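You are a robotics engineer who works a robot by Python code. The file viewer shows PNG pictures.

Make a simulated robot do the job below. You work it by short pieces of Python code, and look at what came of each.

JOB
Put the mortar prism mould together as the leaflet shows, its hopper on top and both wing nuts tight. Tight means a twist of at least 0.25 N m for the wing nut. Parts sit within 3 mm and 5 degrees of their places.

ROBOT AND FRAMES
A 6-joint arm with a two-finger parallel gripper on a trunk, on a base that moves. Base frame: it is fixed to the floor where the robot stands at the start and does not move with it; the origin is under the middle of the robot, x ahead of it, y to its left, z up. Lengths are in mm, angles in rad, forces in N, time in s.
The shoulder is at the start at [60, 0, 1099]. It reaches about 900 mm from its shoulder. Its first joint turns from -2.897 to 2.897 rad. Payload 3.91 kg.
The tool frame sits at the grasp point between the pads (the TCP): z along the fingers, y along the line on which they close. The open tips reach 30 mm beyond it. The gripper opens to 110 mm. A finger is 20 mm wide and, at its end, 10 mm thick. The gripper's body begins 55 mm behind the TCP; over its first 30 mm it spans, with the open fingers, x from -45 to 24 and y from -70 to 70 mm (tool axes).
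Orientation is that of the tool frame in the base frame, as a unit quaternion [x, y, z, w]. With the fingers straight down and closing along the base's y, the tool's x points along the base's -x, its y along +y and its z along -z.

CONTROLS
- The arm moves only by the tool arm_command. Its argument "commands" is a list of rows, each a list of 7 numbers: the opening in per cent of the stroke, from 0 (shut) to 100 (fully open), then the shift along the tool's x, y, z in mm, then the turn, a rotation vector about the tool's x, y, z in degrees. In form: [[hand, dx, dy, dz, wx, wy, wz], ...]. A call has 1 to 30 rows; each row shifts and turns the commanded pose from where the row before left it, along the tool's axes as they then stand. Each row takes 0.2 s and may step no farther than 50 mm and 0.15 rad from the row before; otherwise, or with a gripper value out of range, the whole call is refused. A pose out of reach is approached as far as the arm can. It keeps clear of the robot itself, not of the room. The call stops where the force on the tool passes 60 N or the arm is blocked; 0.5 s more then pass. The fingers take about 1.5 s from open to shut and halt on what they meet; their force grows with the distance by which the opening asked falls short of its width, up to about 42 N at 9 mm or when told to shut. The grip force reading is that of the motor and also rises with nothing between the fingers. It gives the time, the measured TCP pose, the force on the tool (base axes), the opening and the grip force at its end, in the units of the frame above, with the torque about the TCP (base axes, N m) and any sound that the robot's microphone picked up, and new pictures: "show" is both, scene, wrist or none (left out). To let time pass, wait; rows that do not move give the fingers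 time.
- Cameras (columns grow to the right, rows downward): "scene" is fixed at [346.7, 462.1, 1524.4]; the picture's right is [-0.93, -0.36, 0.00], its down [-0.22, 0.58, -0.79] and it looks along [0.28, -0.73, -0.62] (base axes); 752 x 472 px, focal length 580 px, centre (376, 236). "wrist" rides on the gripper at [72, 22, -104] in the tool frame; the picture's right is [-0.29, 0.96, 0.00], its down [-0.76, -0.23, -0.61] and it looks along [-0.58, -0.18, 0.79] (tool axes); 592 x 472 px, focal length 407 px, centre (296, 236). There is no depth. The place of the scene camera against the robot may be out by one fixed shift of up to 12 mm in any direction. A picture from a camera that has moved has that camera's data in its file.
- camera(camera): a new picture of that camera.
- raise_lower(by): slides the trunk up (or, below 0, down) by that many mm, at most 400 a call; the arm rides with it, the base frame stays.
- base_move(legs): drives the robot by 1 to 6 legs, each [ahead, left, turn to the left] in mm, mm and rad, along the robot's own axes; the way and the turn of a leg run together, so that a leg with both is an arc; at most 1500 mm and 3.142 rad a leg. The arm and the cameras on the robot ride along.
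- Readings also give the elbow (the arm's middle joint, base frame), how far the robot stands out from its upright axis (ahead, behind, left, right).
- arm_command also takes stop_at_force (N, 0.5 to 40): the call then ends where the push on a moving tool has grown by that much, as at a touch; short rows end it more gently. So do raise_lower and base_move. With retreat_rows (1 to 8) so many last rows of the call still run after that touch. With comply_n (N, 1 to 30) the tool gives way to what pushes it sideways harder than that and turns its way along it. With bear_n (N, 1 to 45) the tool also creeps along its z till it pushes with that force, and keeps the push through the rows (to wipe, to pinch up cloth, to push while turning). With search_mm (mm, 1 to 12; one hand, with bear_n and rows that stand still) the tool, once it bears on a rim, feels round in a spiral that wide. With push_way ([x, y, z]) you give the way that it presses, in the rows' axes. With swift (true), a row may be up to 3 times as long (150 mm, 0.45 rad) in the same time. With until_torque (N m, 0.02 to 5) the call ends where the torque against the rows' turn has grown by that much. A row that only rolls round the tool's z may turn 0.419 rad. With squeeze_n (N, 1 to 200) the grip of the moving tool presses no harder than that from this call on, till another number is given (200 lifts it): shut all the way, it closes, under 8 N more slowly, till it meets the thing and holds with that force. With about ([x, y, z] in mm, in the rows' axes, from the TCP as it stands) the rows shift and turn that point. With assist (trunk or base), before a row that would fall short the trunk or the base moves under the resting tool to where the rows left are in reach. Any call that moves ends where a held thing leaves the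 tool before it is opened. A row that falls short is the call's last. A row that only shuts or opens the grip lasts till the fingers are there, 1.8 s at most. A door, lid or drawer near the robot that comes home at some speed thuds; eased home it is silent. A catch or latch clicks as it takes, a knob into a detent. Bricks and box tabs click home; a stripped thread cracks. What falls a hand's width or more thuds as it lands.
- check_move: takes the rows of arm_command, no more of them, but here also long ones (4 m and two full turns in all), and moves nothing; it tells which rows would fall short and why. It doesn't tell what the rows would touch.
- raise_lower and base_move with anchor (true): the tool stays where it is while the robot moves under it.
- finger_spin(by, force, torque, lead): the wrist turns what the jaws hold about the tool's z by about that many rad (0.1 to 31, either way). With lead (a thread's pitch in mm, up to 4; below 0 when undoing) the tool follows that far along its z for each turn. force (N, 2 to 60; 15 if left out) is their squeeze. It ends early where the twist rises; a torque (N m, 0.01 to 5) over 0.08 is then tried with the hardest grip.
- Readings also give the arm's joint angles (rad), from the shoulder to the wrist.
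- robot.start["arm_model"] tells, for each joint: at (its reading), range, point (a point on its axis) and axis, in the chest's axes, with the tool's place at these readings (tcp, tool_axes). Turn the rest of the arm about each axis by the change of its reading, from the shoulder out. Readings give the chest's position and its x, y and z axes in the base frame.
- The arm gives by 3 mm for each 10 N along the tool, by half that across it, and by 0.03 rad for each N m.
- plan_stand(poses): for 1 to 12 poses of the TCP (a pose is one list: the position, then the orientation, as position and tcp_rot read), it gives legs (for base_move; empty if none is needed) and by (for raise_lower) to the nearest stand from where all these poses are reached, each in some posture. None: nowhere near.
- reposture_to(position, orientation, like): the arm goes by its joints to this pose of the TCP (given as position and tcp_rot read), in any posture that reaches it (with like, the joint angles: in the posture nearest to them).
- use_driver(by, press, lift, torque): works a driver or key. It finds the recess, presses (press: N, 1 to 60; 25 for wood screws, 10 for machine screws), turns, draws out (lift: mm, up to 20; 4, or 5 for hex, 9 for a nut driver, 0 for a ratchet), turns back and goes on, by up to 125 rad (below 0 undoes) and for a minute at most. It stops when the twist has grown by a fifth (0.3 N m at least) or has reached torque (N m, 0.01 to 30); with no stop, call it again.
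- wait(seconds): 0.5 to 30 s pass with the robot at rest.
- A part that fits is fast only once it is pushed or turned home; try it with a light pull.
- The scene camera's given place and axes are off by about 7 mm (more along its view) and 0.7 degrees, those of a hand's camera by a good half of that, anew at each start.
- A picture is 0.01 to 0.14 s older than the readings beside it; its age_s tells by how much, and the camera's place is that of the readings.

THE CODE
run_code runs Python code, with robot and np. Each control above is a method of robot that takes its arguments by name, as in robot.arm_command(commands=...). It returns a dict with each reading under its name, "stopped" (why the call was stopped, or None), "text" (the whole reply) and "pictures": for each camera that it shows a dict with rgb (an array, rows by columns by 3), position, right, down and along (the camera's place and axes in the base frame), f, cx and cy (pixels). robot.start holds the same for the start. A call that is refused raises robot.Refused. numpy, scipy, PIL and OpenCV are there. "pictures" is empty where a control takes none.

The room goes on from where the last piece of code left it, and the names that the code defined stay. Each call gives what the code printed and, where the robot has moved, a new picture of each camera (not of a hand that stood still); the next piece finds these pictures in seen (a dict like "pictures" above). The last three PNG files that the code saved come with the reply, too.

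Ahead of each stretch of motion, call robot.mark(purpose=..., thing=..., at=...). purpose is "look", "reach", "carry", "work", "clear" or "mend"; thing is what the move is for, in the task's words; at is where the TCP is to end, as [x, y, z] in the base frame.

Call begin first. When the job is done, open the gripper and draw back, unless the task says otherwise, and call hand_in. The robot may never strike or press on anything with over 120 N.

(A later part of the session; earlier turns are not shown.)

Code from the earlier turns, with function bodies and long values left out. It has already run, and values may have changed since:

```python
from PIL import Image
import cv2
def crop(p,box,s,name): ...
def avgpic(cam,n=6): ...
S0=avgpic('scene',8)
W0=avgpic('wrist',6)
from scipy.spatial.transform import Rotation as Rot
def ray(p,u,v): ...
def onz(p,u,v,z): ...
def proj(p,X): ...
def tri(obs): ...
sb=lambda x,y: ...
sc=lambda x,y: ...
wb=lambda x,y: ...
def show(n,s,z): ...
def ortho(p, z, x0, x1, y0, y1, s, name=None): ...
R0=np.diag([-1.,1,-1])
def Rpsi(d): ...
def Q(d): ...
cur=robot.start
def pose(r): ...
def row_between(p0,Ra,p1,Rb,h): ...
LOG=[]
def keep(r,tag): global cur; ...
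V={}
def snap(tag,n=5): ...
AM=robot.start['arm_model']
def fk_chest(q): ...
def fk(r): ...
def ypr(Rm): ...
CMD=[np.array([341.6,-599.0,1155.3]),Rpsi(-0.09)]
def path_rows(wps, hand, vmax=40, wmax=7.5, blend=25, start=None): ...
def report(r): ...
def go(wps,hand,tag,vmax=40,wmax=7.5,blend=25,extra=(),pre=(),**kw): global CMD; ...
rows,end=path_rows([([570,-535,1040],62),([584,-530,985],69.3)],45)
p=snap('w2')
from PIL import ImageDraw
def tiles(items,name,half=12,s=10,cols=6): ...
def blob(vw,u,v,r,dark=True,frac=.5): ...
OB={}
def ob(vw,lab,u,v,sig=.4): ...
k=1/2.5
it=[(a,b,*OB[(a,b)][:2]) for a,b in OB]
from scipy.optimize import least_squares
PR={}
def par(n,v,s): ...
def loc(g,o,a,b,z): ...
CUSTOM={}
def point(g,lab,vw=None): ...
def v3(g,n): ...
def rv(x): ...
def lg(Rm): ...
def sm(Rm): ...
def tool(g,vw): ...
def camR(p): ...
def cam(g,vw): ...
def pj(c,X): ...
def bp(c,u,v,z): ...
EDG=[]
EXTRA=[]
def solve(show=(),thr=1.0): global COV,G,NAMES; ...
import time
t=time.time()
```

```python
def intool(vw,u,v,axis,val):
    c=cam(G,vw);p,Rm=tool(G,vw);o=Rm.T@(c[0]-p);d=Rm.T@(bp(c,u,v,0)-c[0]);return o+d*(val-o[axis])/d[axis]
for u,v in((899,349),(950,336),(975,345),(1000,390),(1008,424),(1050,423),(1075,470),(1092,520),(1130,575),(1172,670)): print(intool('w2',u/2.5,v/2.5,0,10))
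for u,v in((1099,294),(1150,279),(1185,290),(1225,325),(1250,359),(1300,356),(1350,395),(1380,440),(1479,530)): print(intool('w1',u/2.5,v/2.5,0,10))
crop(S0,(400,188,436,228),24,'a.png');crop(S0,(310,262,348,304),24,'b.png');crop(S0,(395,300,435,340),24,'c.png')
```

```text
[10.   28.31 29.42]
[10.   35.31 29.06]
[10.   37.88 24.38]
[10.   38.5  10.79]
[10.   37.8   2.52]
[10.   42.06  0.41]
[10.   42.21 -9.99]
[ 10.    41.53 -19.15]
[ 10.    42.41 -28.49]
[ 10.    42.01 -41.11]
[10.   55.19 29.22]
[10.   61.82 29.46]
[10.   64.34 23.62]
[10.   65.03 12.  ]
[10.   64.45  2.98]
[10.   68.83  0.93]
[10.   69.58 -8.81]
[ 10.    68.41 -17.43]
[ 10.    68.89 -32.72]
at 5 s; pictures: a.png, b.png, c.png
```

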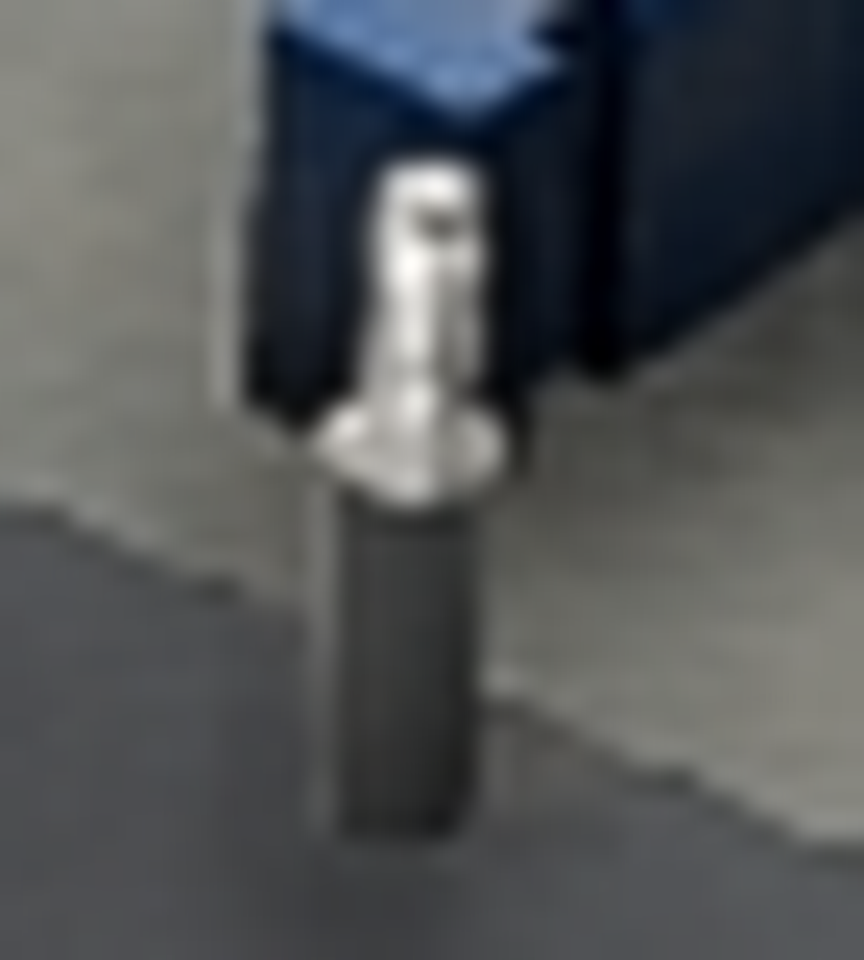

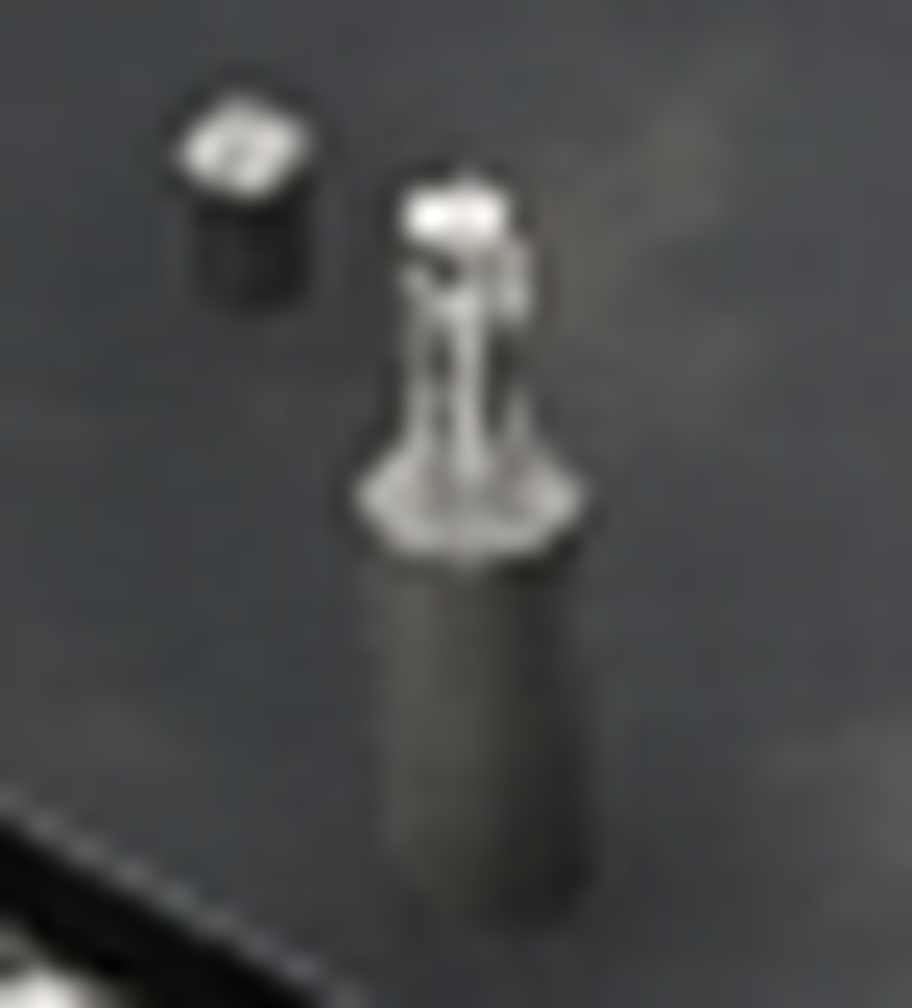

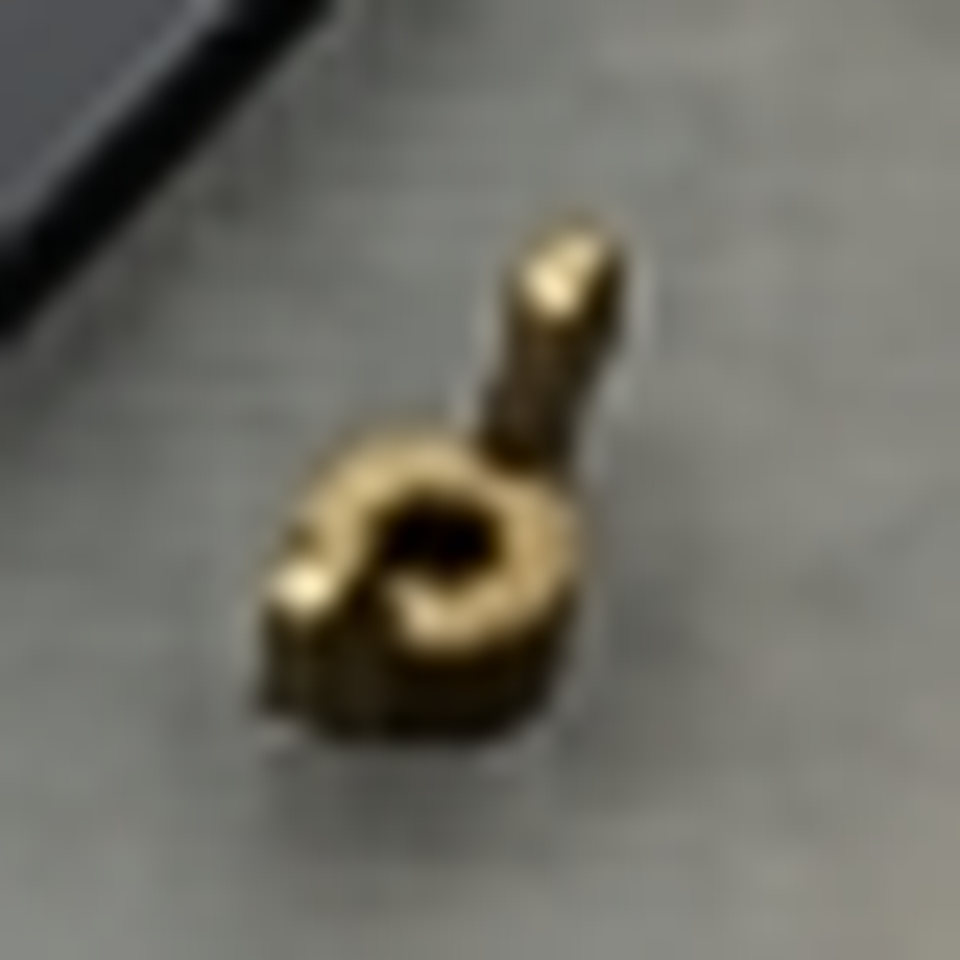

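```python
ob('S','sh_1',400+412/24,188+447/24,.5);ob('S','st_1',400+432/24,188+190/24,.6);ob('S','sh_2',310+470/24,262+495/24,.5);ob('S','st_2',310+457/24,262+215/24,.6)
solve(show=('su','sh','st','P','pu','B','T'))
c=loc(G,'B',0,2.2,42);print(c)
robot.mark(purpose='reach',thing='first end plate',at=list(map(float,c)))
c=c+[1.2,0,0]
go([(c+[0,0,50],G['Ba']),(c,G['Ba'])],36,'B_down',vmax=35)
p=snap('w3');crop(p,(0,0,592,400),2.5,'a.png')
```

```text
chi2 61.6 dof 144
T=858.56±1.37, Bx=581.82±0.66, By=-531.38±0.55, Ba=69.46±0.18, Px=621.68±0.80, Py=-262.96±0.92, Pa=75.41±0.24, pu=93.30±0.61, su=127.85±0.75, shz=45.00±0.95, stz=69.41±1.09
[ 579.76 -530.61  900.56]
B_down t 7.0 p [579.6, -526.8, 898.3] q [-0.572, 0.82, -0.001, 0.0] F [0.6, 0.3, -0.6] M [0.01, 0.01, 0.04] open 39.4 g 0.0 stop None
   cmd [ 580.96 -530.61  900.56] [69.46  0.   -0.  ] | meas-cmd [-1.36  3.81 -2.26] [69.8  -0.07 -0.09] | fk-cmd [-0.56  4.62 -2.44] [69.82  0.05 -0.16] chest [103.4, -232.7, 1097.5]
w3 cam in tool [  71.51   21.83 -105.35] [-25.74 -34.66 102.57]
at 7 s; pictures: scene, wrist, a.png
```

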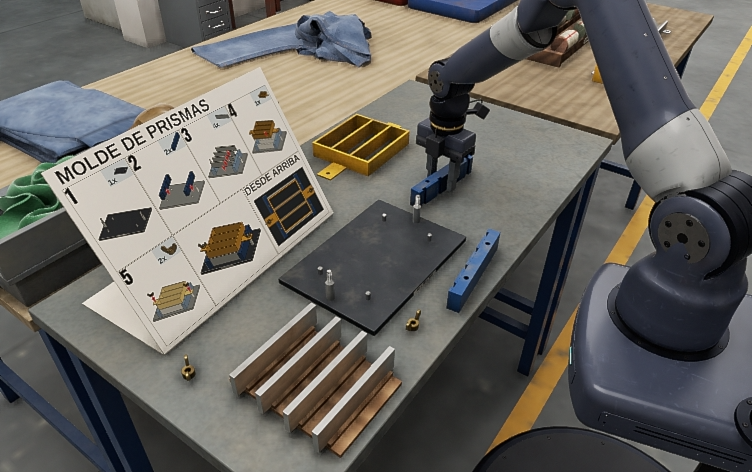

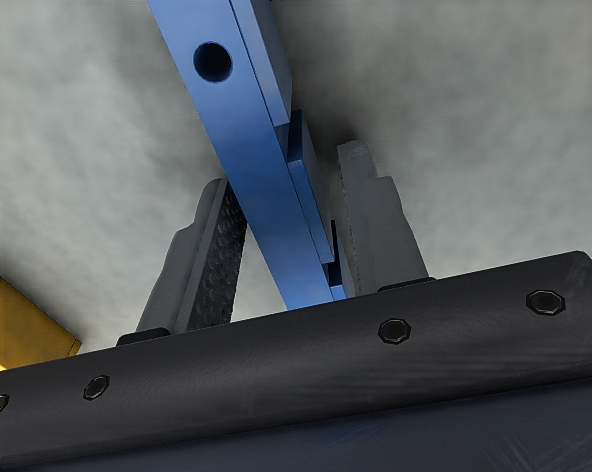

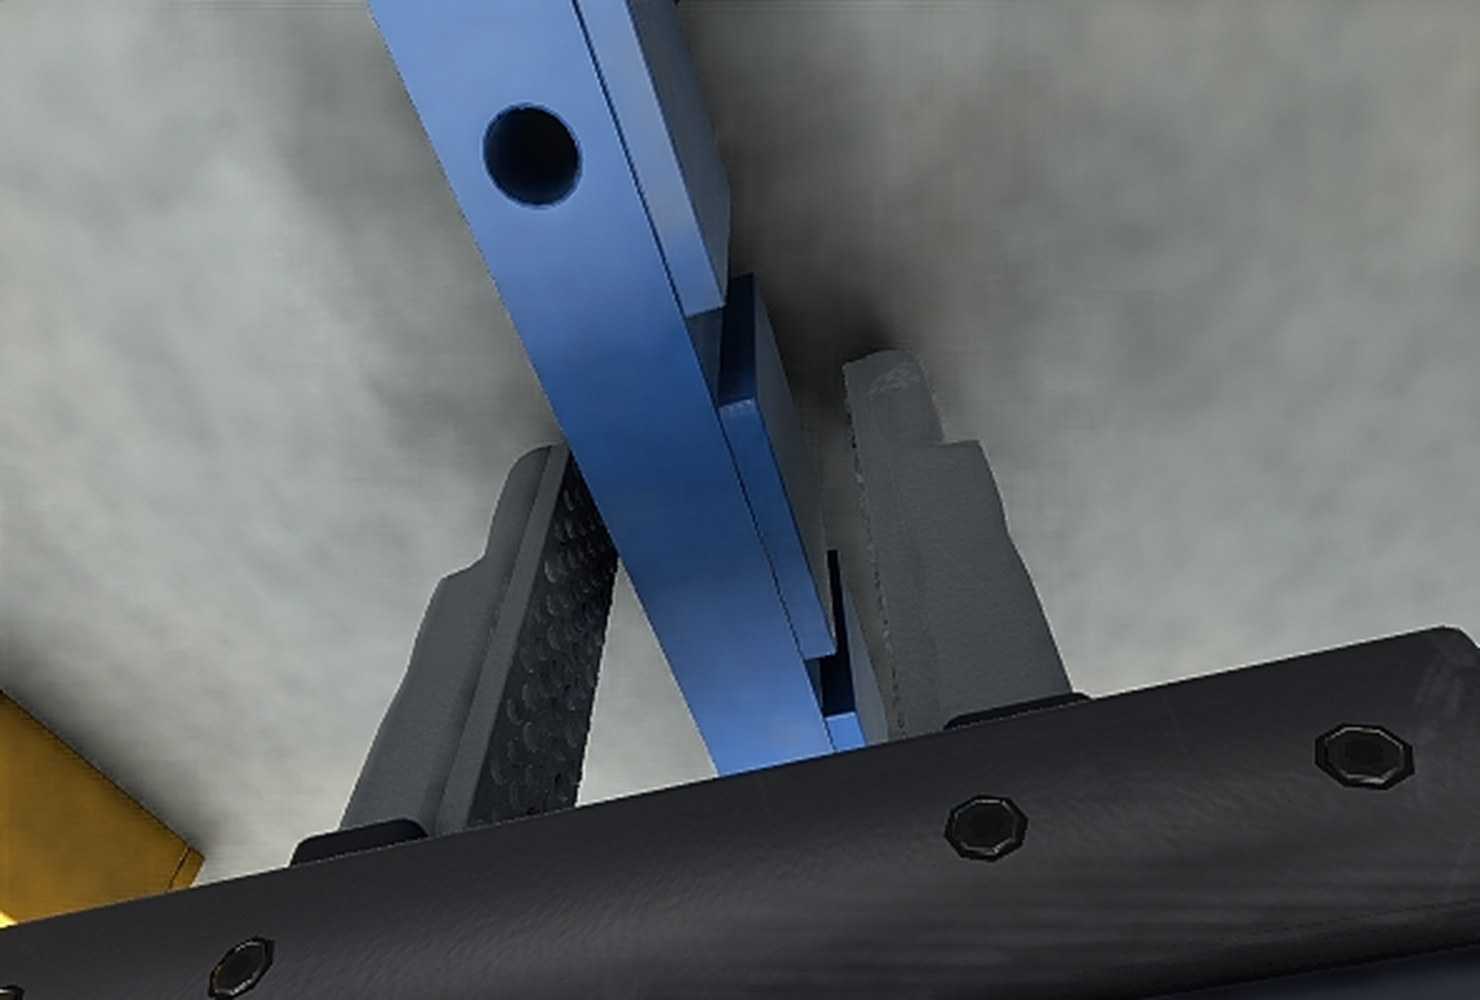

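```python
from scipy.ndimage import map_coordinates,gaussian_filter1d
def edge_px(vw,a,b,n=12,w=3,avg=2):
    im=V[vw]['rgb'].astype(float);a=np.array(a,float);b=np.array(b,float);t=(b-a)/np.linalg.norm(b-a);nn=np.array([-t[1],t[0]])
    ss=np.arange(-w-1.5,w+1.51,.1);out=[]
    for f in np.linspace(0,1,n):
        c=a+(b-a)*f;pr=0
        for k in range(-avg,avg+1):
            q=c+k*t+ss[:,None]*nn-.5
            pr=pr+np.stack([map_coordinates(im[...,ch],[q[:,1],q[:,0]],order=1,mode='nearest') for ch in range(3)],1)
        gr=np.linalg.norm(gaussian_filter1d(pr,6,axis=0,order=1),axis=1);gr[np.abs(ss)>w]=0
        out.append((f,ss[np.argmax(gr)]))
    out=np.array(out);m=np.ones(n,bool)
    for it in range(3):
        co=np.polyfit(out[m,0],out[m,1],1);e=out[:,1]-np.polyval(co,out[:,0]);m=np.abs(e)<=max(.3,np.percentile(np.abs(e),75))
    return np.array([a+nn*np.polyval(co,0),b+nn*np.polyval(co,1)]),float(np.std(e[m]))
def fit_circle_px(vw,u,v,r0,w=4,n=48,angs=None):
    im=V[vw]['rgb'].astype(float);pts=[]
    for a in (np.linspace(0,2*np.pi,n,endpoint=False) if angs is None else np.radians(angs)):
        ss=np.arange(r0-w-1.5,r0+w+1.5,.1);d=np.array([np.cos(a),np.sin(a)]);q=np.array([u,v])+ss[:,None]*d-.5
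        pr=np.stack([map_coordinates(im[...,ch],[q[:,1],q[:,0]],order=1,mode='nearest') for ch in range(3)],1)
        gr=np.linalg.norm(gaussian_filter1d(pr,6,axis=0,order=1),axis=1);gr[np.abs(ss-r0)>w]=0
        pts.append(np.array([u,v])+ss[np.argmax(gr)]*d)
    pts=np.array(pts);return cv2.fitEllipse(pts.astype(np.float32)),pts
print(seen['wrist']['position'],V['w3']['position'])
el,pts=fit_circle_px('w3',213,62,20);print(el)
ob('w3','B_h1',*el[0],.3);ob('w3','f_R_p',842*k,365*k);ob('w3','H_b_d',205*k,857*k)
e1,s1=edge_px('w3',(375*k,15*k),(712*k,760*k));e2,s2=edge_px('w3',(632*k,15*k),(720*k,293*k));e3,s3=edge_px('w3',(758*k,410*k),(830*k,640*k));print(s1,s2,s3)
EDG+=[('w3','B_t_b1','B_t_b2',e1,.3),('w3','B_t_g1','B_t_g2',np.array([e2[0],e3[1]]),.8)]
e4,s=edge_px('w2',(617*k,10*k),(785*k,510*k));EDG.append(('w2','B_t_b1','B_t_b2',e4,.3))
solve(show=('he','hr','B','T','e','w3','w2'))
pt,Rt=tool(G,'w3')
for l in('B_h1','B_h2','B_t_b1','B_t_b2','B_t_g1','B_t_g2'): print(l,Rt.T@(point(G,l)-pt))
X=np.array([bp(cam(G,'w3'),u,v,G['T']+G['eH']) for u,v in pts]);print('hole dia',2*np.linalg.norm(X-point(G,'B_h1'),axis=1).mean())
for u,v in((686,316),(725,305),(718,408),(755,397),(805,660),(835,653),(825,716),(856,712)): print(Rt.T@(bp(cam(G,'w3'),u*k,v*k,G['T']+G['eH'])-loc(G,'B',0,0,40)))
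for t_,r in LOG: print(t_,r['joint angles'])
```

```text
[ 534.3 -586.2 1003.7] [ 534.3 -586.2 1003.7]
((212.65582275390625, 62.57014083862305), (36.43386459350586, 42.6120491027832), 140.916748046875)
0.10039671279137058 0.04626549327272519 0.0744678087864448
chi2 99.2 dof 168
  res w1 A_b_b1 [-1.01 -0.03]
  edge w2 B_t_b1 B_t_b2 [1.14 0.14]
he0=0.19±0.45, hr0=0.29±0.11, he1=3.18±0.37, hr1=-0.34±0.09, he2=1.24±0.70, hr2=0.01±0.09, T=858.16±0.97, eL=91.67±0.25, eb=8.72±0.11, eg=13.25±0.15, eH=39.26±0.35, Bx=581.17±0.44, By=-530.92±0.38, Ba=69.33±0.11, w2.p0=0.70±0.39, w2.r0=-0.03±0.06, w2.p1=0.65±0.39, w2.r1=-0.01±0.06, w2.p2=0.25±0.37, w2.r2=-0.02±0.06, w3.p0=0.21±0.35, w3.r0=-0.00±0.06, w3.p1=-0.12±0.37, w3.r1=0.00±0.07, w3.p2=0.08±0.43, w3.r2=-0.00±0.06
B_h1 [53.21 -2.25  1.03]
B_h2 [-46.65  -3.06   0.91]
B_t_b1 [ 95.02 -10.63   1.1 ]
B_t_b2 [-88.31 -12.12   0.88]
B_t_g1 [94.84 11.34  1.06]
B_t_g2 [-88.49   9.86   0.84]
hole dia 9.261296219880196
[30.36  9.5   0.76]
[30.3  13.82  0.76]
[19.1   9.44  0.75]
[19.19 13.81  0.74]
[-19.99   9.15   0.7 ]
[-19.95  13.32   0.7 ]
[-30.88   9.16   0.69]
[-31.38  13.52   0.68]
base1 [1.119, 0.311, 0.0, 1.456, 0.0, 1.375, -1.119]
B_high [0.625, 0.682, 0.0, 1.241, 0.003, 1.22, -1.834]
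B_down [0.614, 0.92, 0.0, 1.347, -0.003, 0.873, -1.829]
at 7 s; pictures: none, as the robot has not moved
```

```python
def grip(h,tag,n=1,**kw):
    r=robot.arm_command(commands=[[h,0,0,0,0,0,0]]*n,**kw);keep(r,tag);r['cmd']=[CMD[0].copy(),CMD[1].copy()];report(r);return r
grip(0,'B_grip')
p=snap('w4')
def cam_at(pos,Rm): return (np.array(pos)+Rm@(v3(G,'np')+v3(G,'he')),Rm@rv(v3(G,'nr'))@rv(v3(G,'hr')),W0['f']*(1+G['wf']),G['wk'],296,236)
def preview(vw,cands,labs,name='a.png'):
    im=Image.fromarray(V[vw]['rgb']).resize((1480,1180),Image.LANCZOS);d=ImageDraw.Draw(im)
    for i,(pos,yaw) in enumerate(cands):
        col=['red','lime','yellow','cyan','magenta','white'][i%6]
        for l in labs:
            u,v=pj(cam_at(pos,Rpsi(yaw)),point(G,l) if isinstance(l,str) else l)*2.5;d.ellipse([u-6,v-6,u+6,v+6],outline=col,width=2);d.text((u+8,v),f'{i}:{l if isinstance(l,str) else ""}',fill=col)
    im.crop((0,0,1480,950)).save(name)
yP=G['Pa']-90
preview('w4',[(loc(G,'P',-91-a,b,z),yP+dy) for a,b,z,dy in((60,0,125,0),(50,10,125,0),(40,10,122,0),(70,0,125,15),(14,0,122,0))],['p1','p2','st_1','p3','p4'])
```

```text
B_grip t 7.8 p [581.1, -527.5, 897.5] q [-0.572, 0.82, -0.001, 0.0] F [-0.4, 0.4, 1.0] M [-0.02, -0.06, -0.09] open 22.0 g 42.1 stop None
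   cmd [ 580.96 -530.61  900.56] [69.46  0.   -0.  ] | meas-cmd [ 0.14  3.11 -3.06] [69.8  -0.07 -0.09] | fk-cmd [-1.57  4.02 -3.56] [69.59  0.15 -0.1 ] chest [103.3, -232.7, 1097.4]
w4 cam in tool [  71.51   22.68 -106.66] [-25.87 -34.55 102.75]
at 8 s; pictures: scene, wrist, a.png
```

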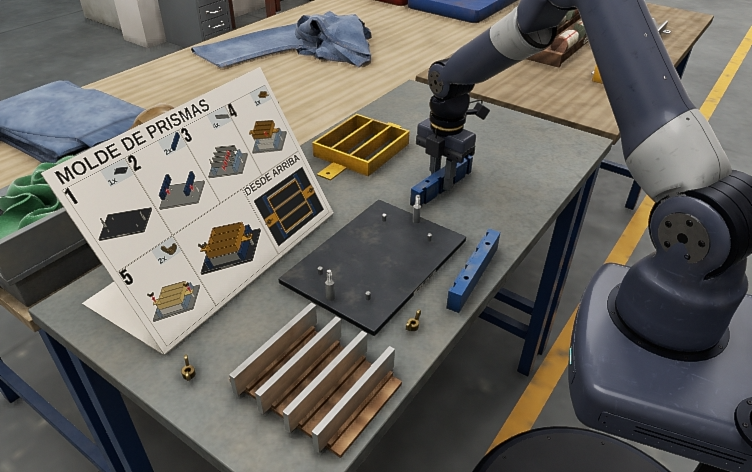

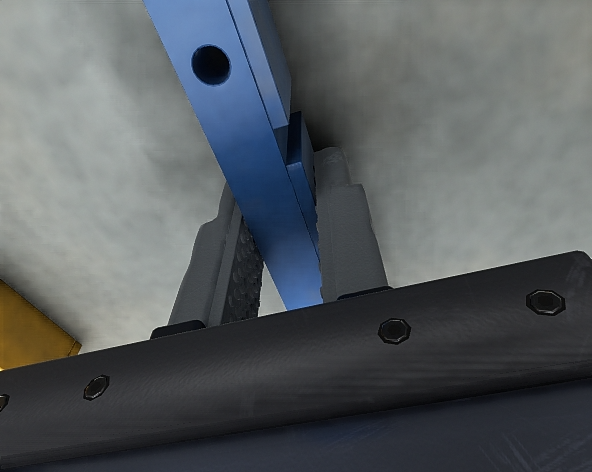

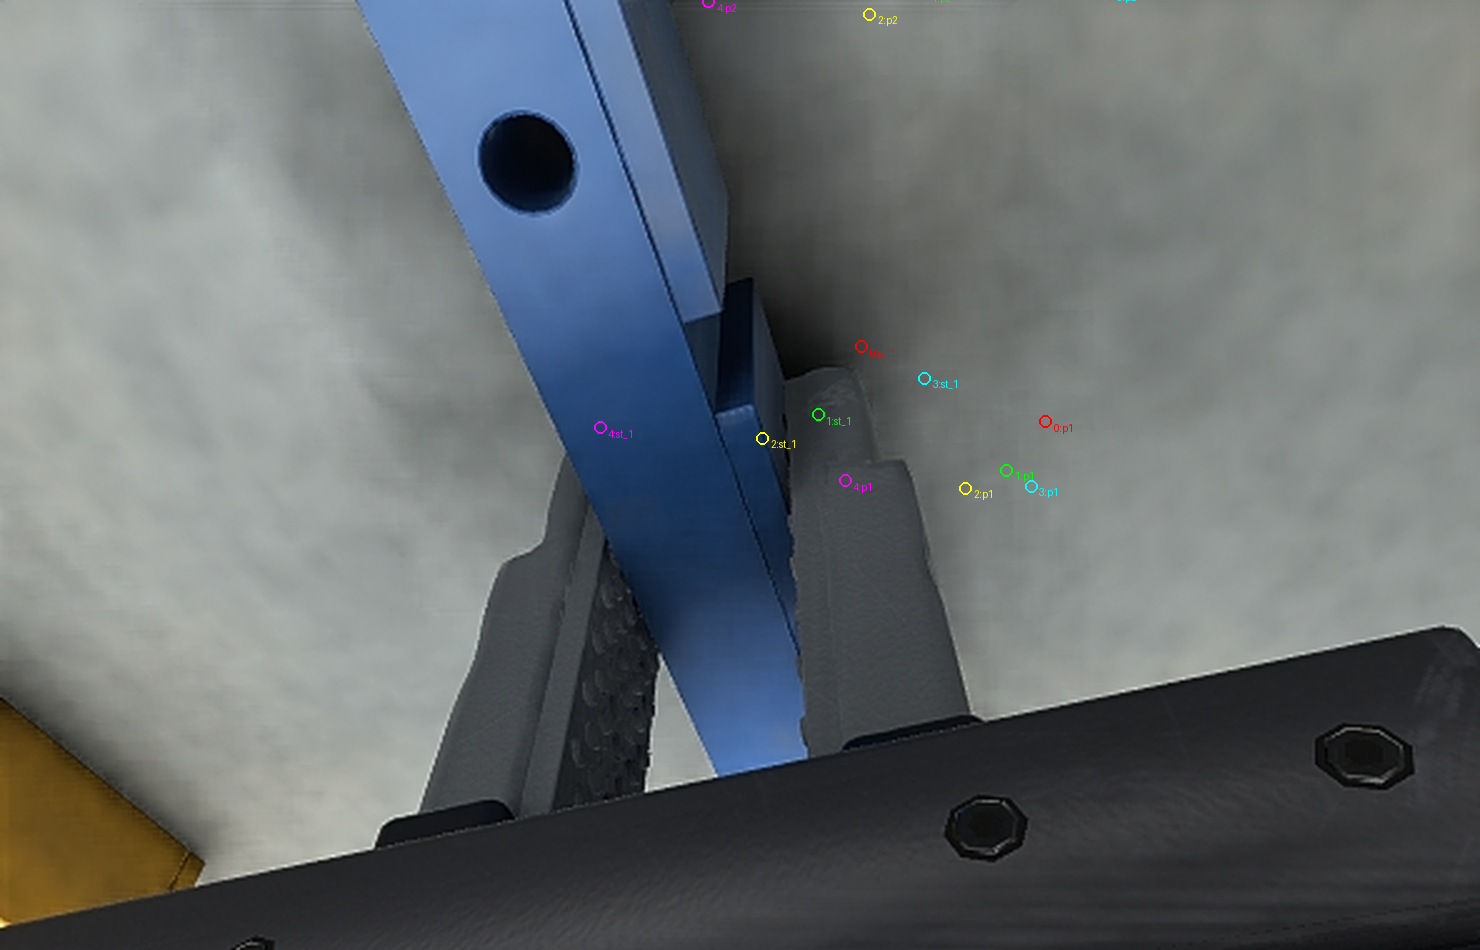

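```python
def fused(r=None,pic=None):
    r=r or cur;p,Rm=pose(r);f,Rf=fk(r);pic=pic or r['pictures'].get('wrist') or robot.camera(camera='wrist')['pictures']['wrist']
    Rc=camR(dict(pic))@rv(v3(G,'nr')).T;Rr=Rot.from_matrix([Rm,Rf,Rc]).mean().as_matrix()
    return (p*2+f+2*(pic['position']-Rr@v3(G,'np')))/5,Rr
CMD=list(tool(G,'w3'))
tg=loc(G,'P',-G['pu']+2.2,0,50)
robot.mark(purpose='carry',thing='first end plate',at=list(map(float,tg)))
vp=loc(G,'P',-91-40,16,128)
go([(CMD[0]+[0,0,80],ypr(CMD[1])[0]),(vp,yP)],0,'B_carry',vmax=30,blend=45)
p=snap('w5');crop(p,(0,0,592,400),2.5,'a.png');f=fused();print(f[0]-CMD[0],ypr(f[1]),cur['joint angles'])
```

```text
B_carry t 10.0 p [575.8, -457.1, 985.3] q [-0.231, 0.973, 0.0, -0.003] F [0.3, 0.5, 0.6] M [-0.06, 0.01, 0.03] open 0.0 g 29.7 stop stopped in row 9: the held thing left the tool; the commanded pose is now the measured one
   cmd [ 572.62 -385.44  986.16] [-14.65   0.    -0.  ] | meas-cmd [  3.18 -71.66  -0.86] [26.71  0.33 -0.08] | fk-cmd [  3.04 -70.11  -2.68] [26.83  0.28 -0.05] chest [103.3, -232.5, 1097.5]
time: 10.0
position: [575.8, -457.1, 985.3]
tcp_rot: [-0.231, 0.973, 0.0, -0.003]
ft_force: [0.3, 0.5, 0.6]
wrist_torque: [-0.06, 0.01, 0.03]
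opening: 0.0
grasp_force: 29.7
joint angles: [0.497, 0.682, 0.0, 1.473, -0.003, 0.99, -0.962]
elbow: [343.8, -329.3, 1400.4]
joints allow a turn about the tool's z of: [3.84, -1.92]
trunk travel left (down, up): [-539.0, 51.0]
robot x, y, heading: [98.1, -235.4, -0.001]
stands out: [530.0, 296.0, 296.0, 296.0]
chest position: [103.3, -232.5, 1097.5]
chest axes: [[1.0, 0.0016, -0.0007], [-0.0016, 1.0, 0.0001], [0.0007, -0.0001, 1.0]]
stopped in row 9: the held thing left the tool; the commanded pose is now the measured one
w5 cam in tool [  71.75   20.94 -104.05] [-25.84 -34.94 102.59]
[  3.42 -71.7   -1.15] [26.73  0.25 -0.06] [0.497, 0.682, 0.0, 1.473, -0.003, 0.99, -0.962]
at 10 s; pictures: scene, wrist, a.png
```

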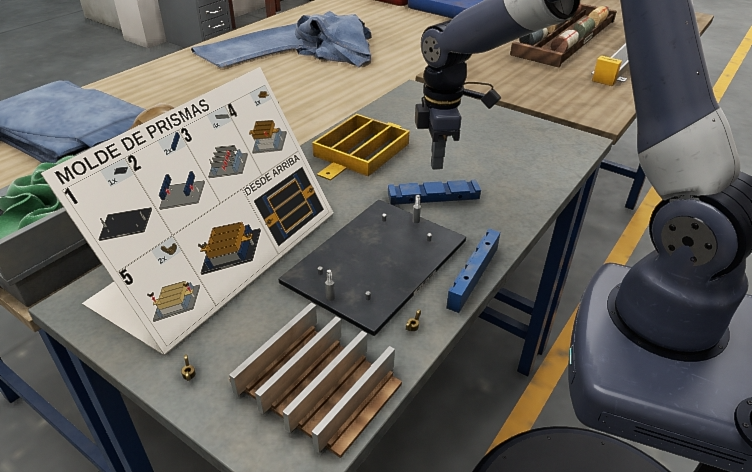

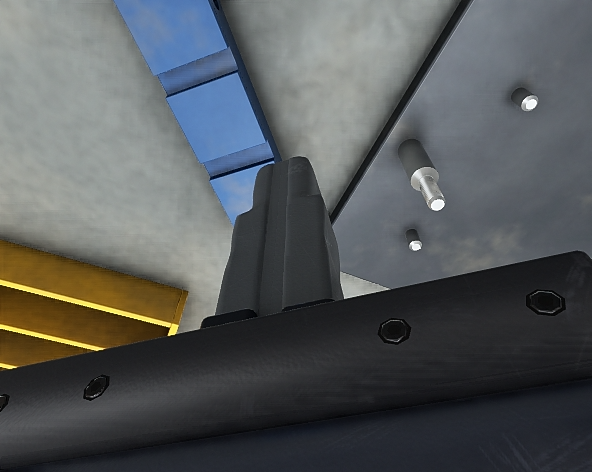

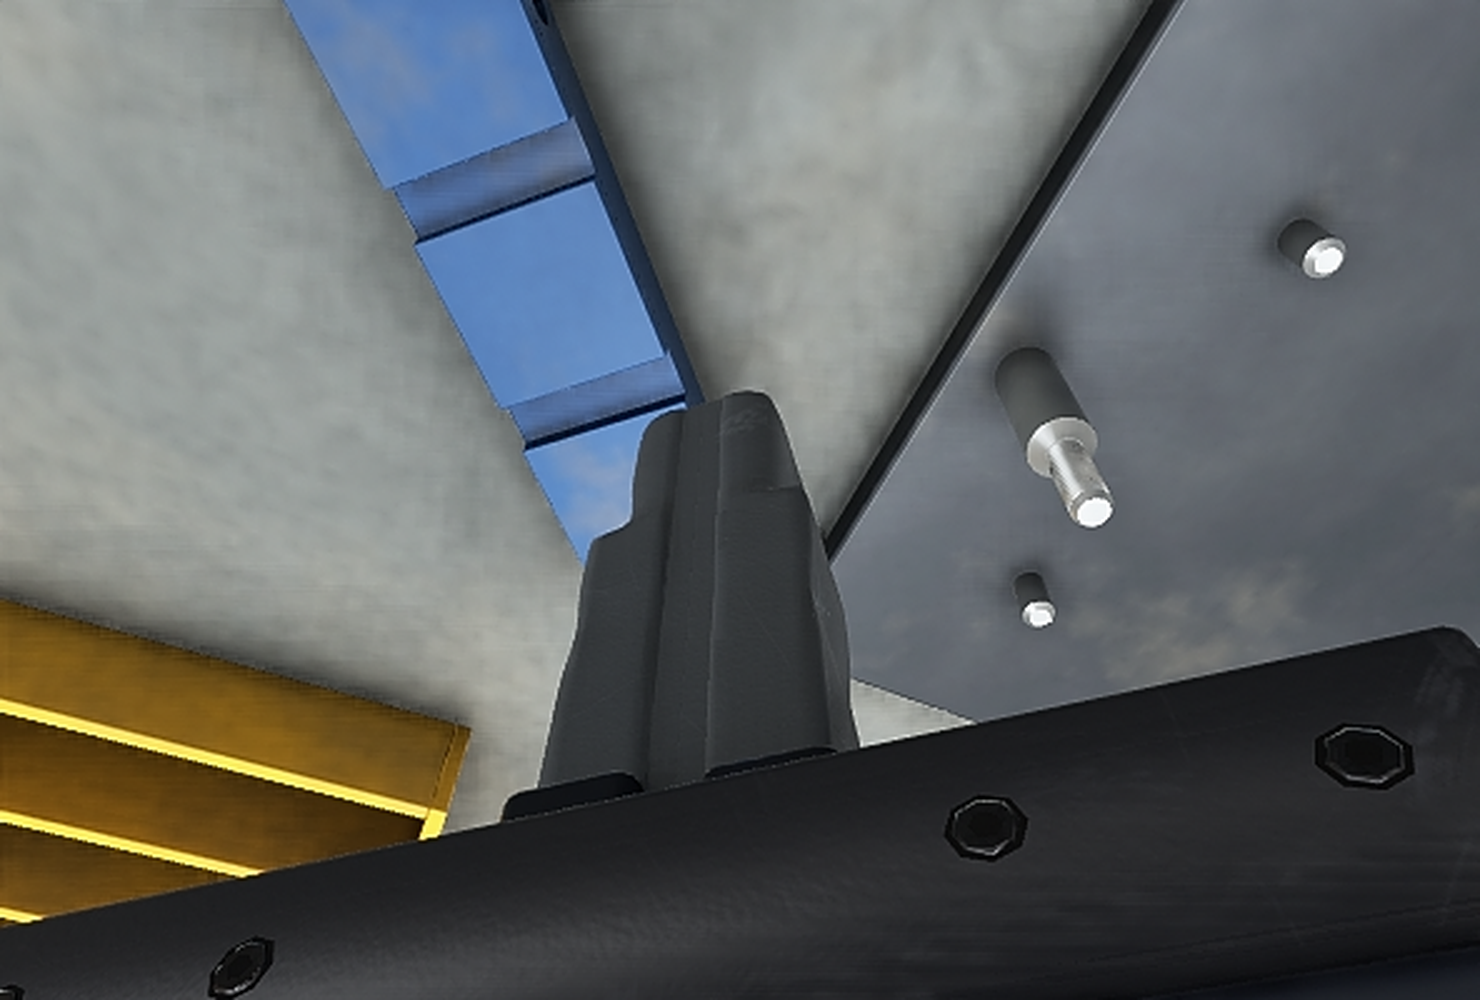

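```python
S1=avgpic('scene',8);V['S1']=S1
crop(S1,(370,150,500,240),11,'a.png')
d=np.abs(S1['rgb'].astype(float)-S0['rgb']).max(2);Image.fromarray(np.clip(d*4,0,255).astype(np.uint8)).resize((1504,944)).save('b.png')
for lab,u,v in(('pt2',1327,261),('pt1',1039,616),('st_1',1093,512),('sh_1',1062,448)): ob('w5',lab,u*k,v*k,.4)
par('ptz',25,3)
for n,(a,b) in dict(pt1=(-1,-1),pt2=(-1,1),pt3=(1,1),pt4=(1,-1)).items(): CUSTOM[n]=(lambda a,b:lambda g,vw:loc(g,'P',a*g['pu'],b*g['hs'],g['ptz']))(a,b)
ob('w5','H_b_d',472*k,729*k)
tiles([(a,b,*OB[(a,b)][:2]) for a,b in OB if a=='w5'],'c.png',half=18,s=8,cols=5)
solve(show=('he','hr','P','T','p','s','w5'))
for t_,r in LOG[-2:]: print(r['text'])
```

```text
chi2 90.1 dof 190
he0=0.55±0.44, hr0=0.18±0.10, se0=4.28±2.95, sr0=-0.43±0.14, he1=3.54±0.36, hr1=-0.36±0.08, se1=-2.02±3.12, sr1=0.15±0.16, he2=1.60±0.68, hr2=-0.01±0.08, se2=8.89±3.74, sr2=-0.69±0.13, sf=-0.0002±0.00, sk=-0.0007±0.01, T=859.41±0.88, Px=621.54±0.57, Py=-262.93±0.75, Pa=75.25±0.17, pu=93.24±0.54, pz=24.06±0.49, su=127.80±0.58, shz=45.22±0.65, stz=69.18±0.64, ptz=24.77±0.71, w5.p0=-0.33±0.34, w5.r0=0.03±0.06, w5.p1=0.07±0.36, w5.r1=-0.01±0.06, w5.p2=-0.91±0.42, w5.r2=0.05±0.06
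time: 7.8
position: [581.1, -527.5, 897.5]
tcp_rot: [-0.572, 0.82, -0.001, 0.0]
ft_force: [-0.4, 0.4, 1.0]
mean force: [-0.38, 0.11, 0.11]
wrist_torque: [-0.02, -0.06, -0.09]
opening: 22.0
grasp_force: 42.1
joint angles: [0.616, 0.922, 0.0, 1.347, -0.003, 0.873, -1.827]
elbow: [382.4, -389.3, 1343.1]
joints allow a turn about the tool's z of: [4.712, -1.047]
trunk travel left (down, up): [-539.0, 51.0]
robot x, y, heading: [98.1, -235.4, -0.001]
stands out: [538.0, 296.0, 296.0, 381.0]
chest position: [103.3, -232.7, 1097.4]
chest axes: [[1.0, 0.0016, -0.0008], [-0.0016, 1.0, 0.0003], [0.0008, -0.0003, 1.0]]
time: 10.0
position: [575.8, -457.1, 985.3]
tcp_rot: [-0.231, 0.973, 0.0, -0.003]
ft_force: [0.3, 0.5, 0.6]
wrist_torque: [-0.06, 0.01, 0.03]
opening: 0.0
grasp_force: 29.7
joint angles: [0.497, 0.682, 0.0, 1.473, -0.003, 0.99, -0.962]
elbow: [343.8, -329.3, 1400.4]
joints allow a turn about the tool's z of: [3.84, -1.92]
trunk travel left (down, up): [-539.0, 51.0]
robot x, y, heading: [98.1, -235.4, -0.001]
stands out: [530.0, 296.0, 296.0, 296.0]
chest position: [103.3, -232.5, 1097.5]
chest axes: [[1.0, 0.0016, -0.0007], [-0.0016, 1.0, 0.0001], [0.0007, -0.0001, 1.0]]
stopped in row 9: the held thing left the tool; the commanded pose is now the measured one
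at 10 s; pictures: a.png, b.png, c.png
```

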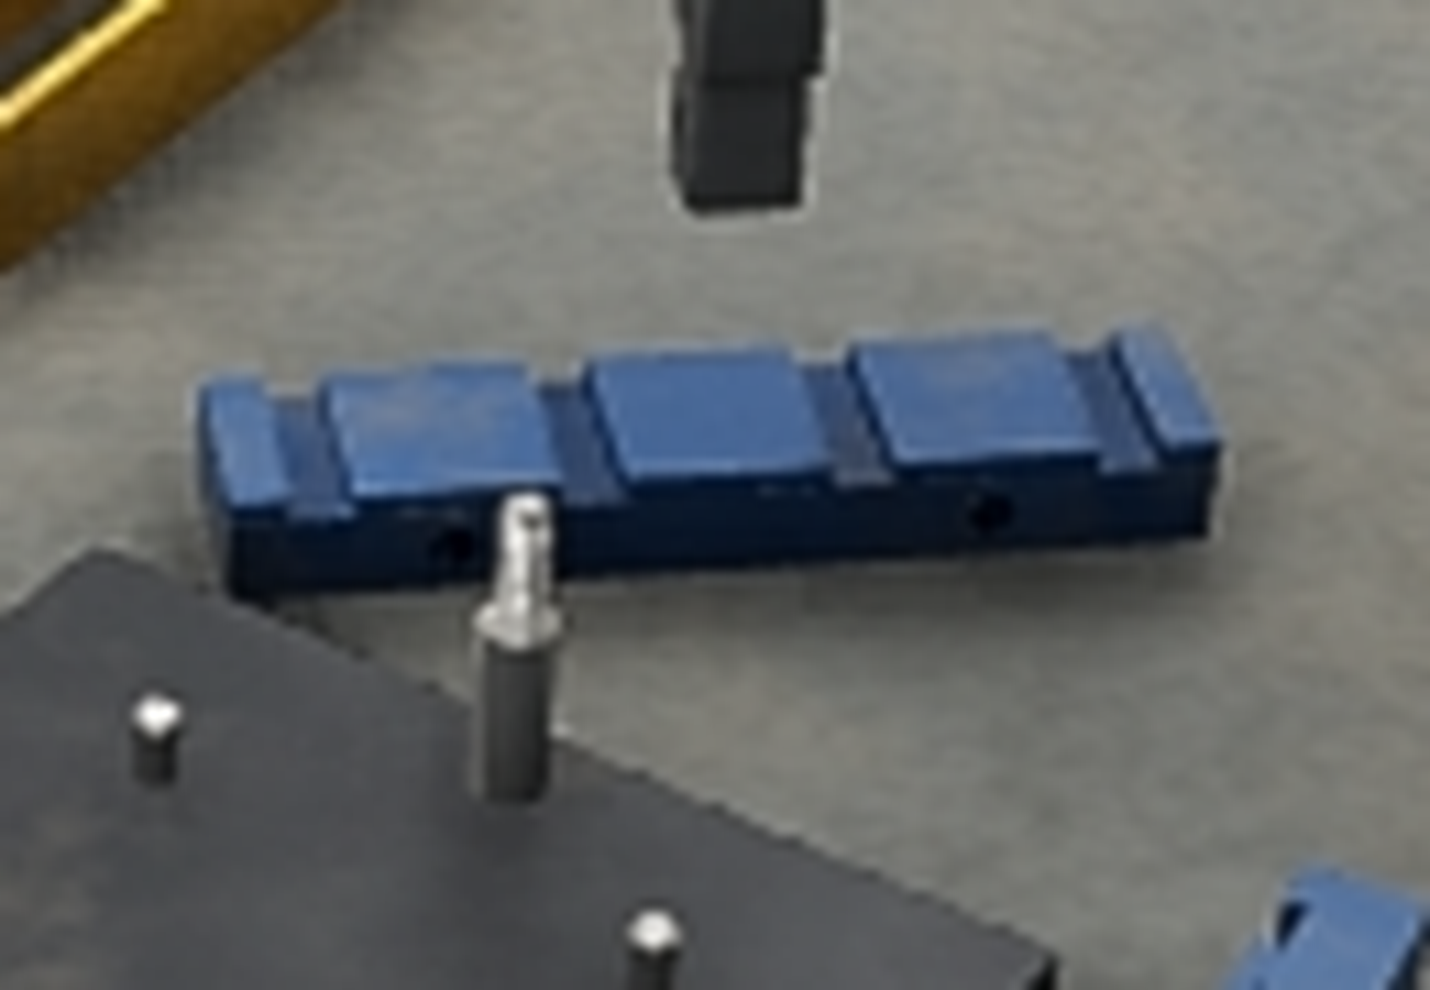

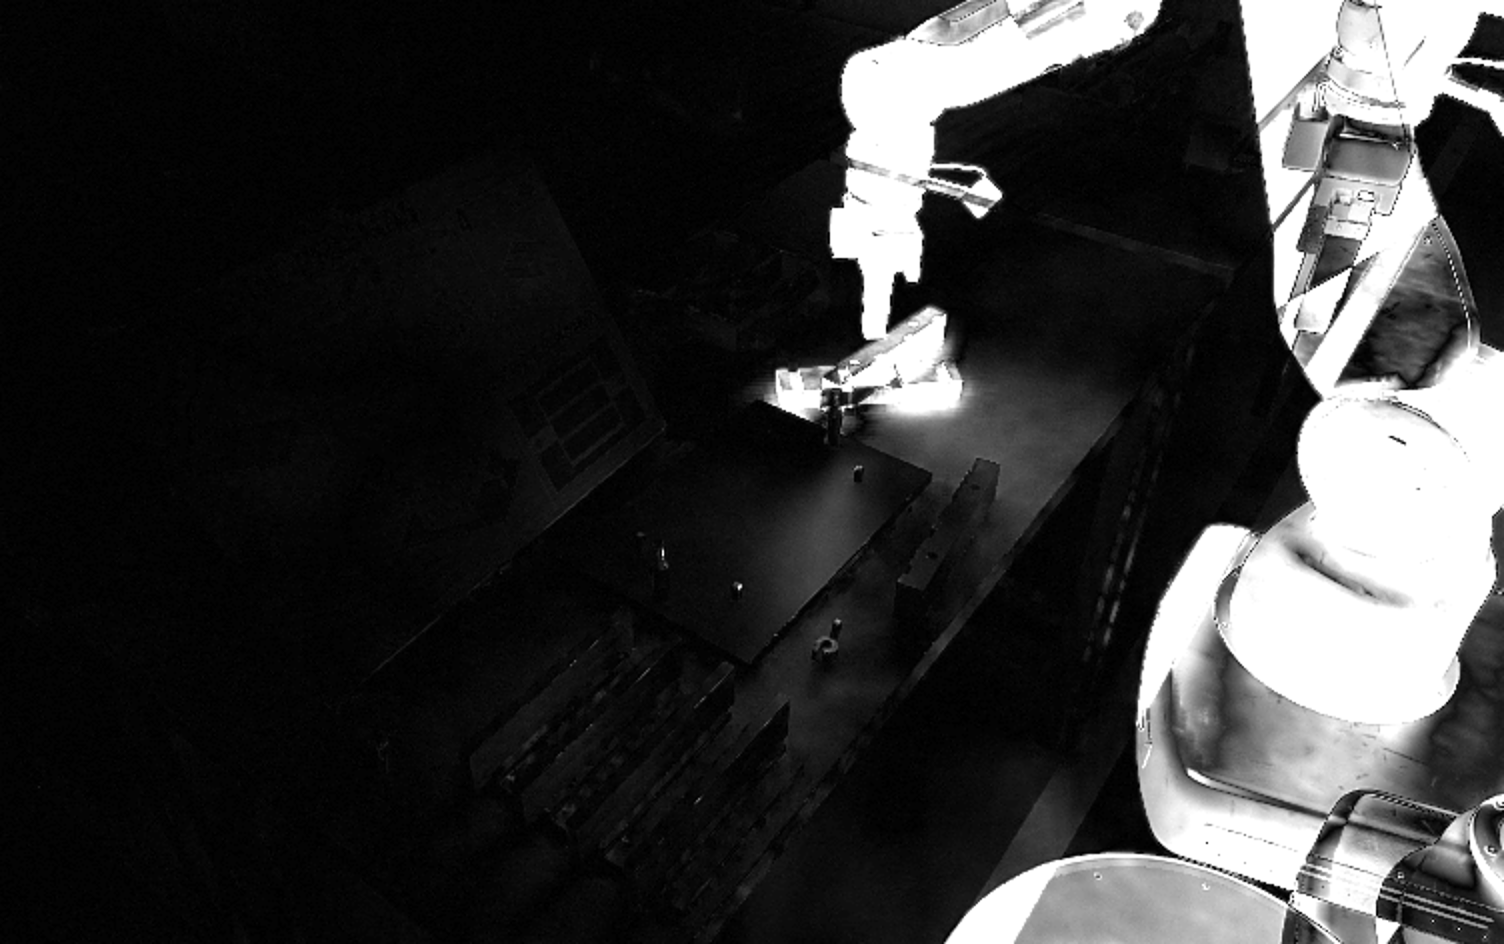

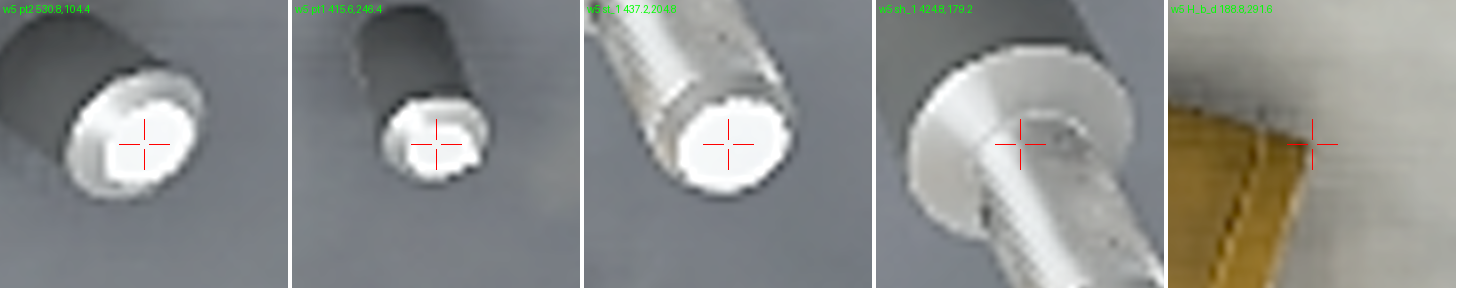

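```python
par('Lx',575,20);par('Ly',-480,20);par('La',30,10);par('gp',50.5,1);par('gw',5.6,.5)
def Lp(a,b,z): return lambda g,vw:loc(g,'L',a(g) if callable(a) else a,b,z)
CUSTOM.update(L1=Lp(lambda g:g['gp']/2+g['gw'],20,22),L2=Lp(lambda g:g['gp']*1.5+g['gw'],20,22),L3=Lp(lambda g:g['gp']/2-g['gw'],20,22),L4=Lp(lambda g:g['gp']*1.5-g['gw'],20,22),
  L5=Lp(lambda g:g['gp']/2+g['gw']+.5,-20,22),L6=Lp(lambda g:g['gp']*1.5+g['gw']+.5,-20,22),Lh1=Lp(-50,20,9),Lh2=Lp(50,20,9),Lc1=Lp(-92,20,22),Lc2=Lp(92,20,22))
for l,u,v in(('L1',595,182),('L2',685,407),('L3',568,121),('L4',664,354),('L5',414,246),('L6',523,453)): ob('w5',l,u*k,v*k,1)
for l,u,v in(('Lh1',992,512),('Lh2',452,546),('Lc1',1222,440),('Lc2',229,506)): ob('S1',l,370+u/11,150+v/11,.6)
solve(show=('L','g','T'))
T=G['T']
E=[]
for vw,a,b in(('w1',(20,33),(420,14)),('w0',(10,189),(430,174))):
    e,s=edge_px(vw,a,b,w=2.5);X=[bp(cam(G,vw),*q,T) for q in e];print(vw,e.ravel(),s,X);E+=X
e,s=edge_px('S',(606,149),(352,464),w=3);X=[bp(cam(G,'S'),*q,T) for q in e];print(e.ravel(),s,X)
E=np.array(E)[:,:2];co=np.polyfit(E[:,1],E[:,0],1);ta=-np.degrees(np.arctan(co[0]));vv=np.array([np.cos(np.radians(ta)),np.sin(np.radians(ta)),0]);uu=np.array([-vv[1],vv[0],0]);ve=(E@vv[:2]).mean();print(ta,E@vv[:2],np.array(X)@vv)
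CMD=list(tool(G,'w5'))
g1=loc(G,'L',-70,0,34);yE=ta+8
aE=np.array([np.cos(np.radians(yE)),np.sin(np.radians(yE)),0]);bE=np.array([-aE[1],aE[0],0])
g2=vv*(ve-36)+uu*(-600)+[0,0,T+34]
def rolled(th,g2=g2,up=2):
    O=g2+20*bE-[0,0,34];Rr=Rot.from_rotvec(-aE*np.radians(th)).as_matrix();return O+Rr@(g2-O)+[0,0,up],Rr@Rpsi(yE)
print(g1,g2,rolled(78))
seq=[(g1+[0,0,50],Rpsi(G['La'])),(g1,Rpsi(G['La'])),(g2,Rpsi(yE))]+[rolled(t) for t in range(6,79,6)]
pe,Re=rolled(78);seq+=[(pe-45*Re[:,2],Re),(pe-45*Re[:,2]+[0,0,70],rolled(50)[1]),(g2+70*aE+31*bE+[0,0,70],Rpsi(yE))]
def chk(seq):
    pp,RR=CMD;rows=[]
    for a,b in seq:
        b=Rpsi(b) if np.isscalar(b) else b
        rows.append(row_between(pp,RR,a,b,50));pp,RR=np.array(a),b
    print(robot.check_move(commands=rows)['text'])
chk(seq)
```

```text
chi2 732.3 dof 210
  res w1 A_b_b1 [-1.07  0.04]
  res w5 L1 [0.59 1.12]
  res w5 L2 [-0.64 -2.  ]
  res w5 L3 [1.57 0.97]
  res w5 L5 [0.63 2.13]
  res S1 Lh1 [22.94 -0.86]
  res S1 Lh2 [23.73 -1.25]
  res S1 Lc1 [23.06 -0.72]
  res S1 Lc2 [23.84 -1.8 ]
T=859.41±0.87, Lx=543.19±0.71, Ly=-517.70±0.57, La=27.94±0.47, gp=48.96±0.51, gw=5.86±0.24
w1 [ 20.05  34.11 420.04  14.79] 0.16037031518592085 [array([ 268.97, -834.86,  859.41]), array([ 358.06, -490.59,  859.41])]
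w0 [ 10.04 190.23 430.03 174.9 ] 0.083863328405446 [array([ 297.8 , -724.71,  859.41]), array([ 416.17, -266.69,  859.41])]
[606.01 149.01 351.51 463.6 ] 0.06445184562167615 [array([ 267.77, -835.43,  859.41]), array([512.47, 108.51, 859.41])]
-14.51049039228571 [469.57 469.56 469.88 469.72] [468.55 468.93]
[ 481.35 -550.5   893.41] [ 269.51 -689.52  893.41] (array([ 275.08, -640.74,  888.04]), array([[-0.99,  0.02, -0.11],
       [ 0.11,  0.21, -0.97],
       [ 0.  , -0.98, -0.21]]))
every row is in reach
at 10 s; pictures: scene, wrist
```

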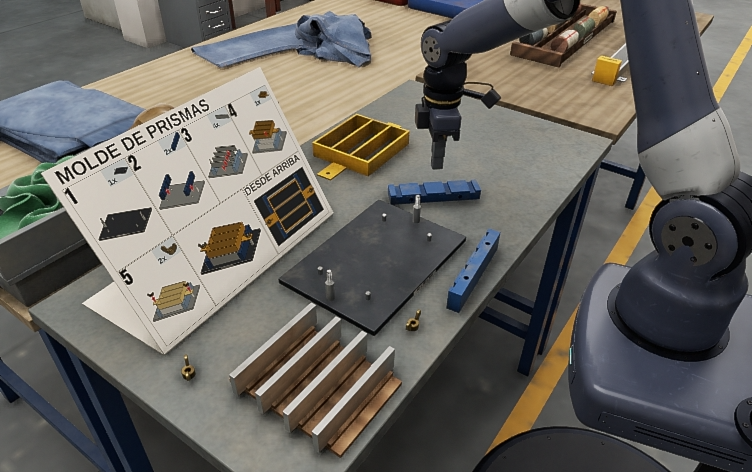

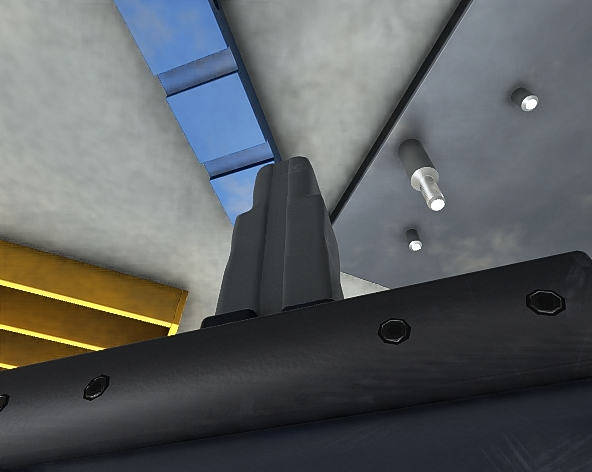

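```python
CUSTOM.update(L1=Lp(lambda g:-g['gp']/2+g['gw'],20,22),L2=Lp(lambda g:g['gp']*.5+g['gw'],20,22),L3=Lp(lambda g:-g['gp']/2-g['gw'],20,22),L4=Lp(lambda g:g['gp']*.5-g['gw'],20,22),
  L5=Lp(lambda g:-g['gp']/2+g['gw']+.5,-20,22),L6=Lp(lambda g:g['gp']*.5+g['gw']+.5,-20,22))
solve(show=('L','g','T','eH'))
T=G['T'];g1=loc(G,'L',-68,0,37);print(g1)
assert abs(G['Lx']-587)<6
robot.mark(purpose='mend',thing='fallen end plate',at=list(map(float,g1)))
go([(g1+[0,0,55],G['La']),(g1,G['La'])],54,'L_down',vmax=25,blend=30)
p=snap('w6');crop(p,(0,0,592,400),2.5,'a.png');f=fused();print(f[0]-CMD[0],ypr(f[1]),cur['joint angles'])
```

```text
chi2 99.0 dof 210
  res w5 L2 [-0.33 -1.31]
  res w5 L4 [0.48 1.06]
  res w5 L5 [-0.04  1.  ]
T=859.25±0.86, eH=39.29±0.32, Lx=586.15±0.49, Ly=-495.09±0.43, La=28.09±0.40, gp=50.19±0.46, gw=5.90±0.22
[ 526.16 -527.11  896.25]
L_down t 12.1 p [525.1, -527.8, 895.2] q [-0.244, 0.97, 0.0, 0.001] F [-0.6, 0.7, -0.8] M [0.01, -0.05, -0.01] open 59.6 g 0.1 stop None
   cmd [ 526.16 -527.11  896.25] [28.09  0.   -0.  ] | meas-cmd [-1.06 -0.69 -1.05] [28.24 -0.11  0.03] | fk-cmd [-0.49  0.67 -1.59] [28.28 -0.28 -0.11] chest [103.2, -232.7, 1097.4]
w6 cam in tool [  70.91   22.03 -105.15] [-25.73 -34.99 102.61]
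[-0.6  -0.27 -0.71] [28.23 -0.21 -0.04] [0.684, 0.846, 0.0, 1.522, 0.003, 0.768, -1.178]
at 12 s; pictures: scene, wrist, a.png
```

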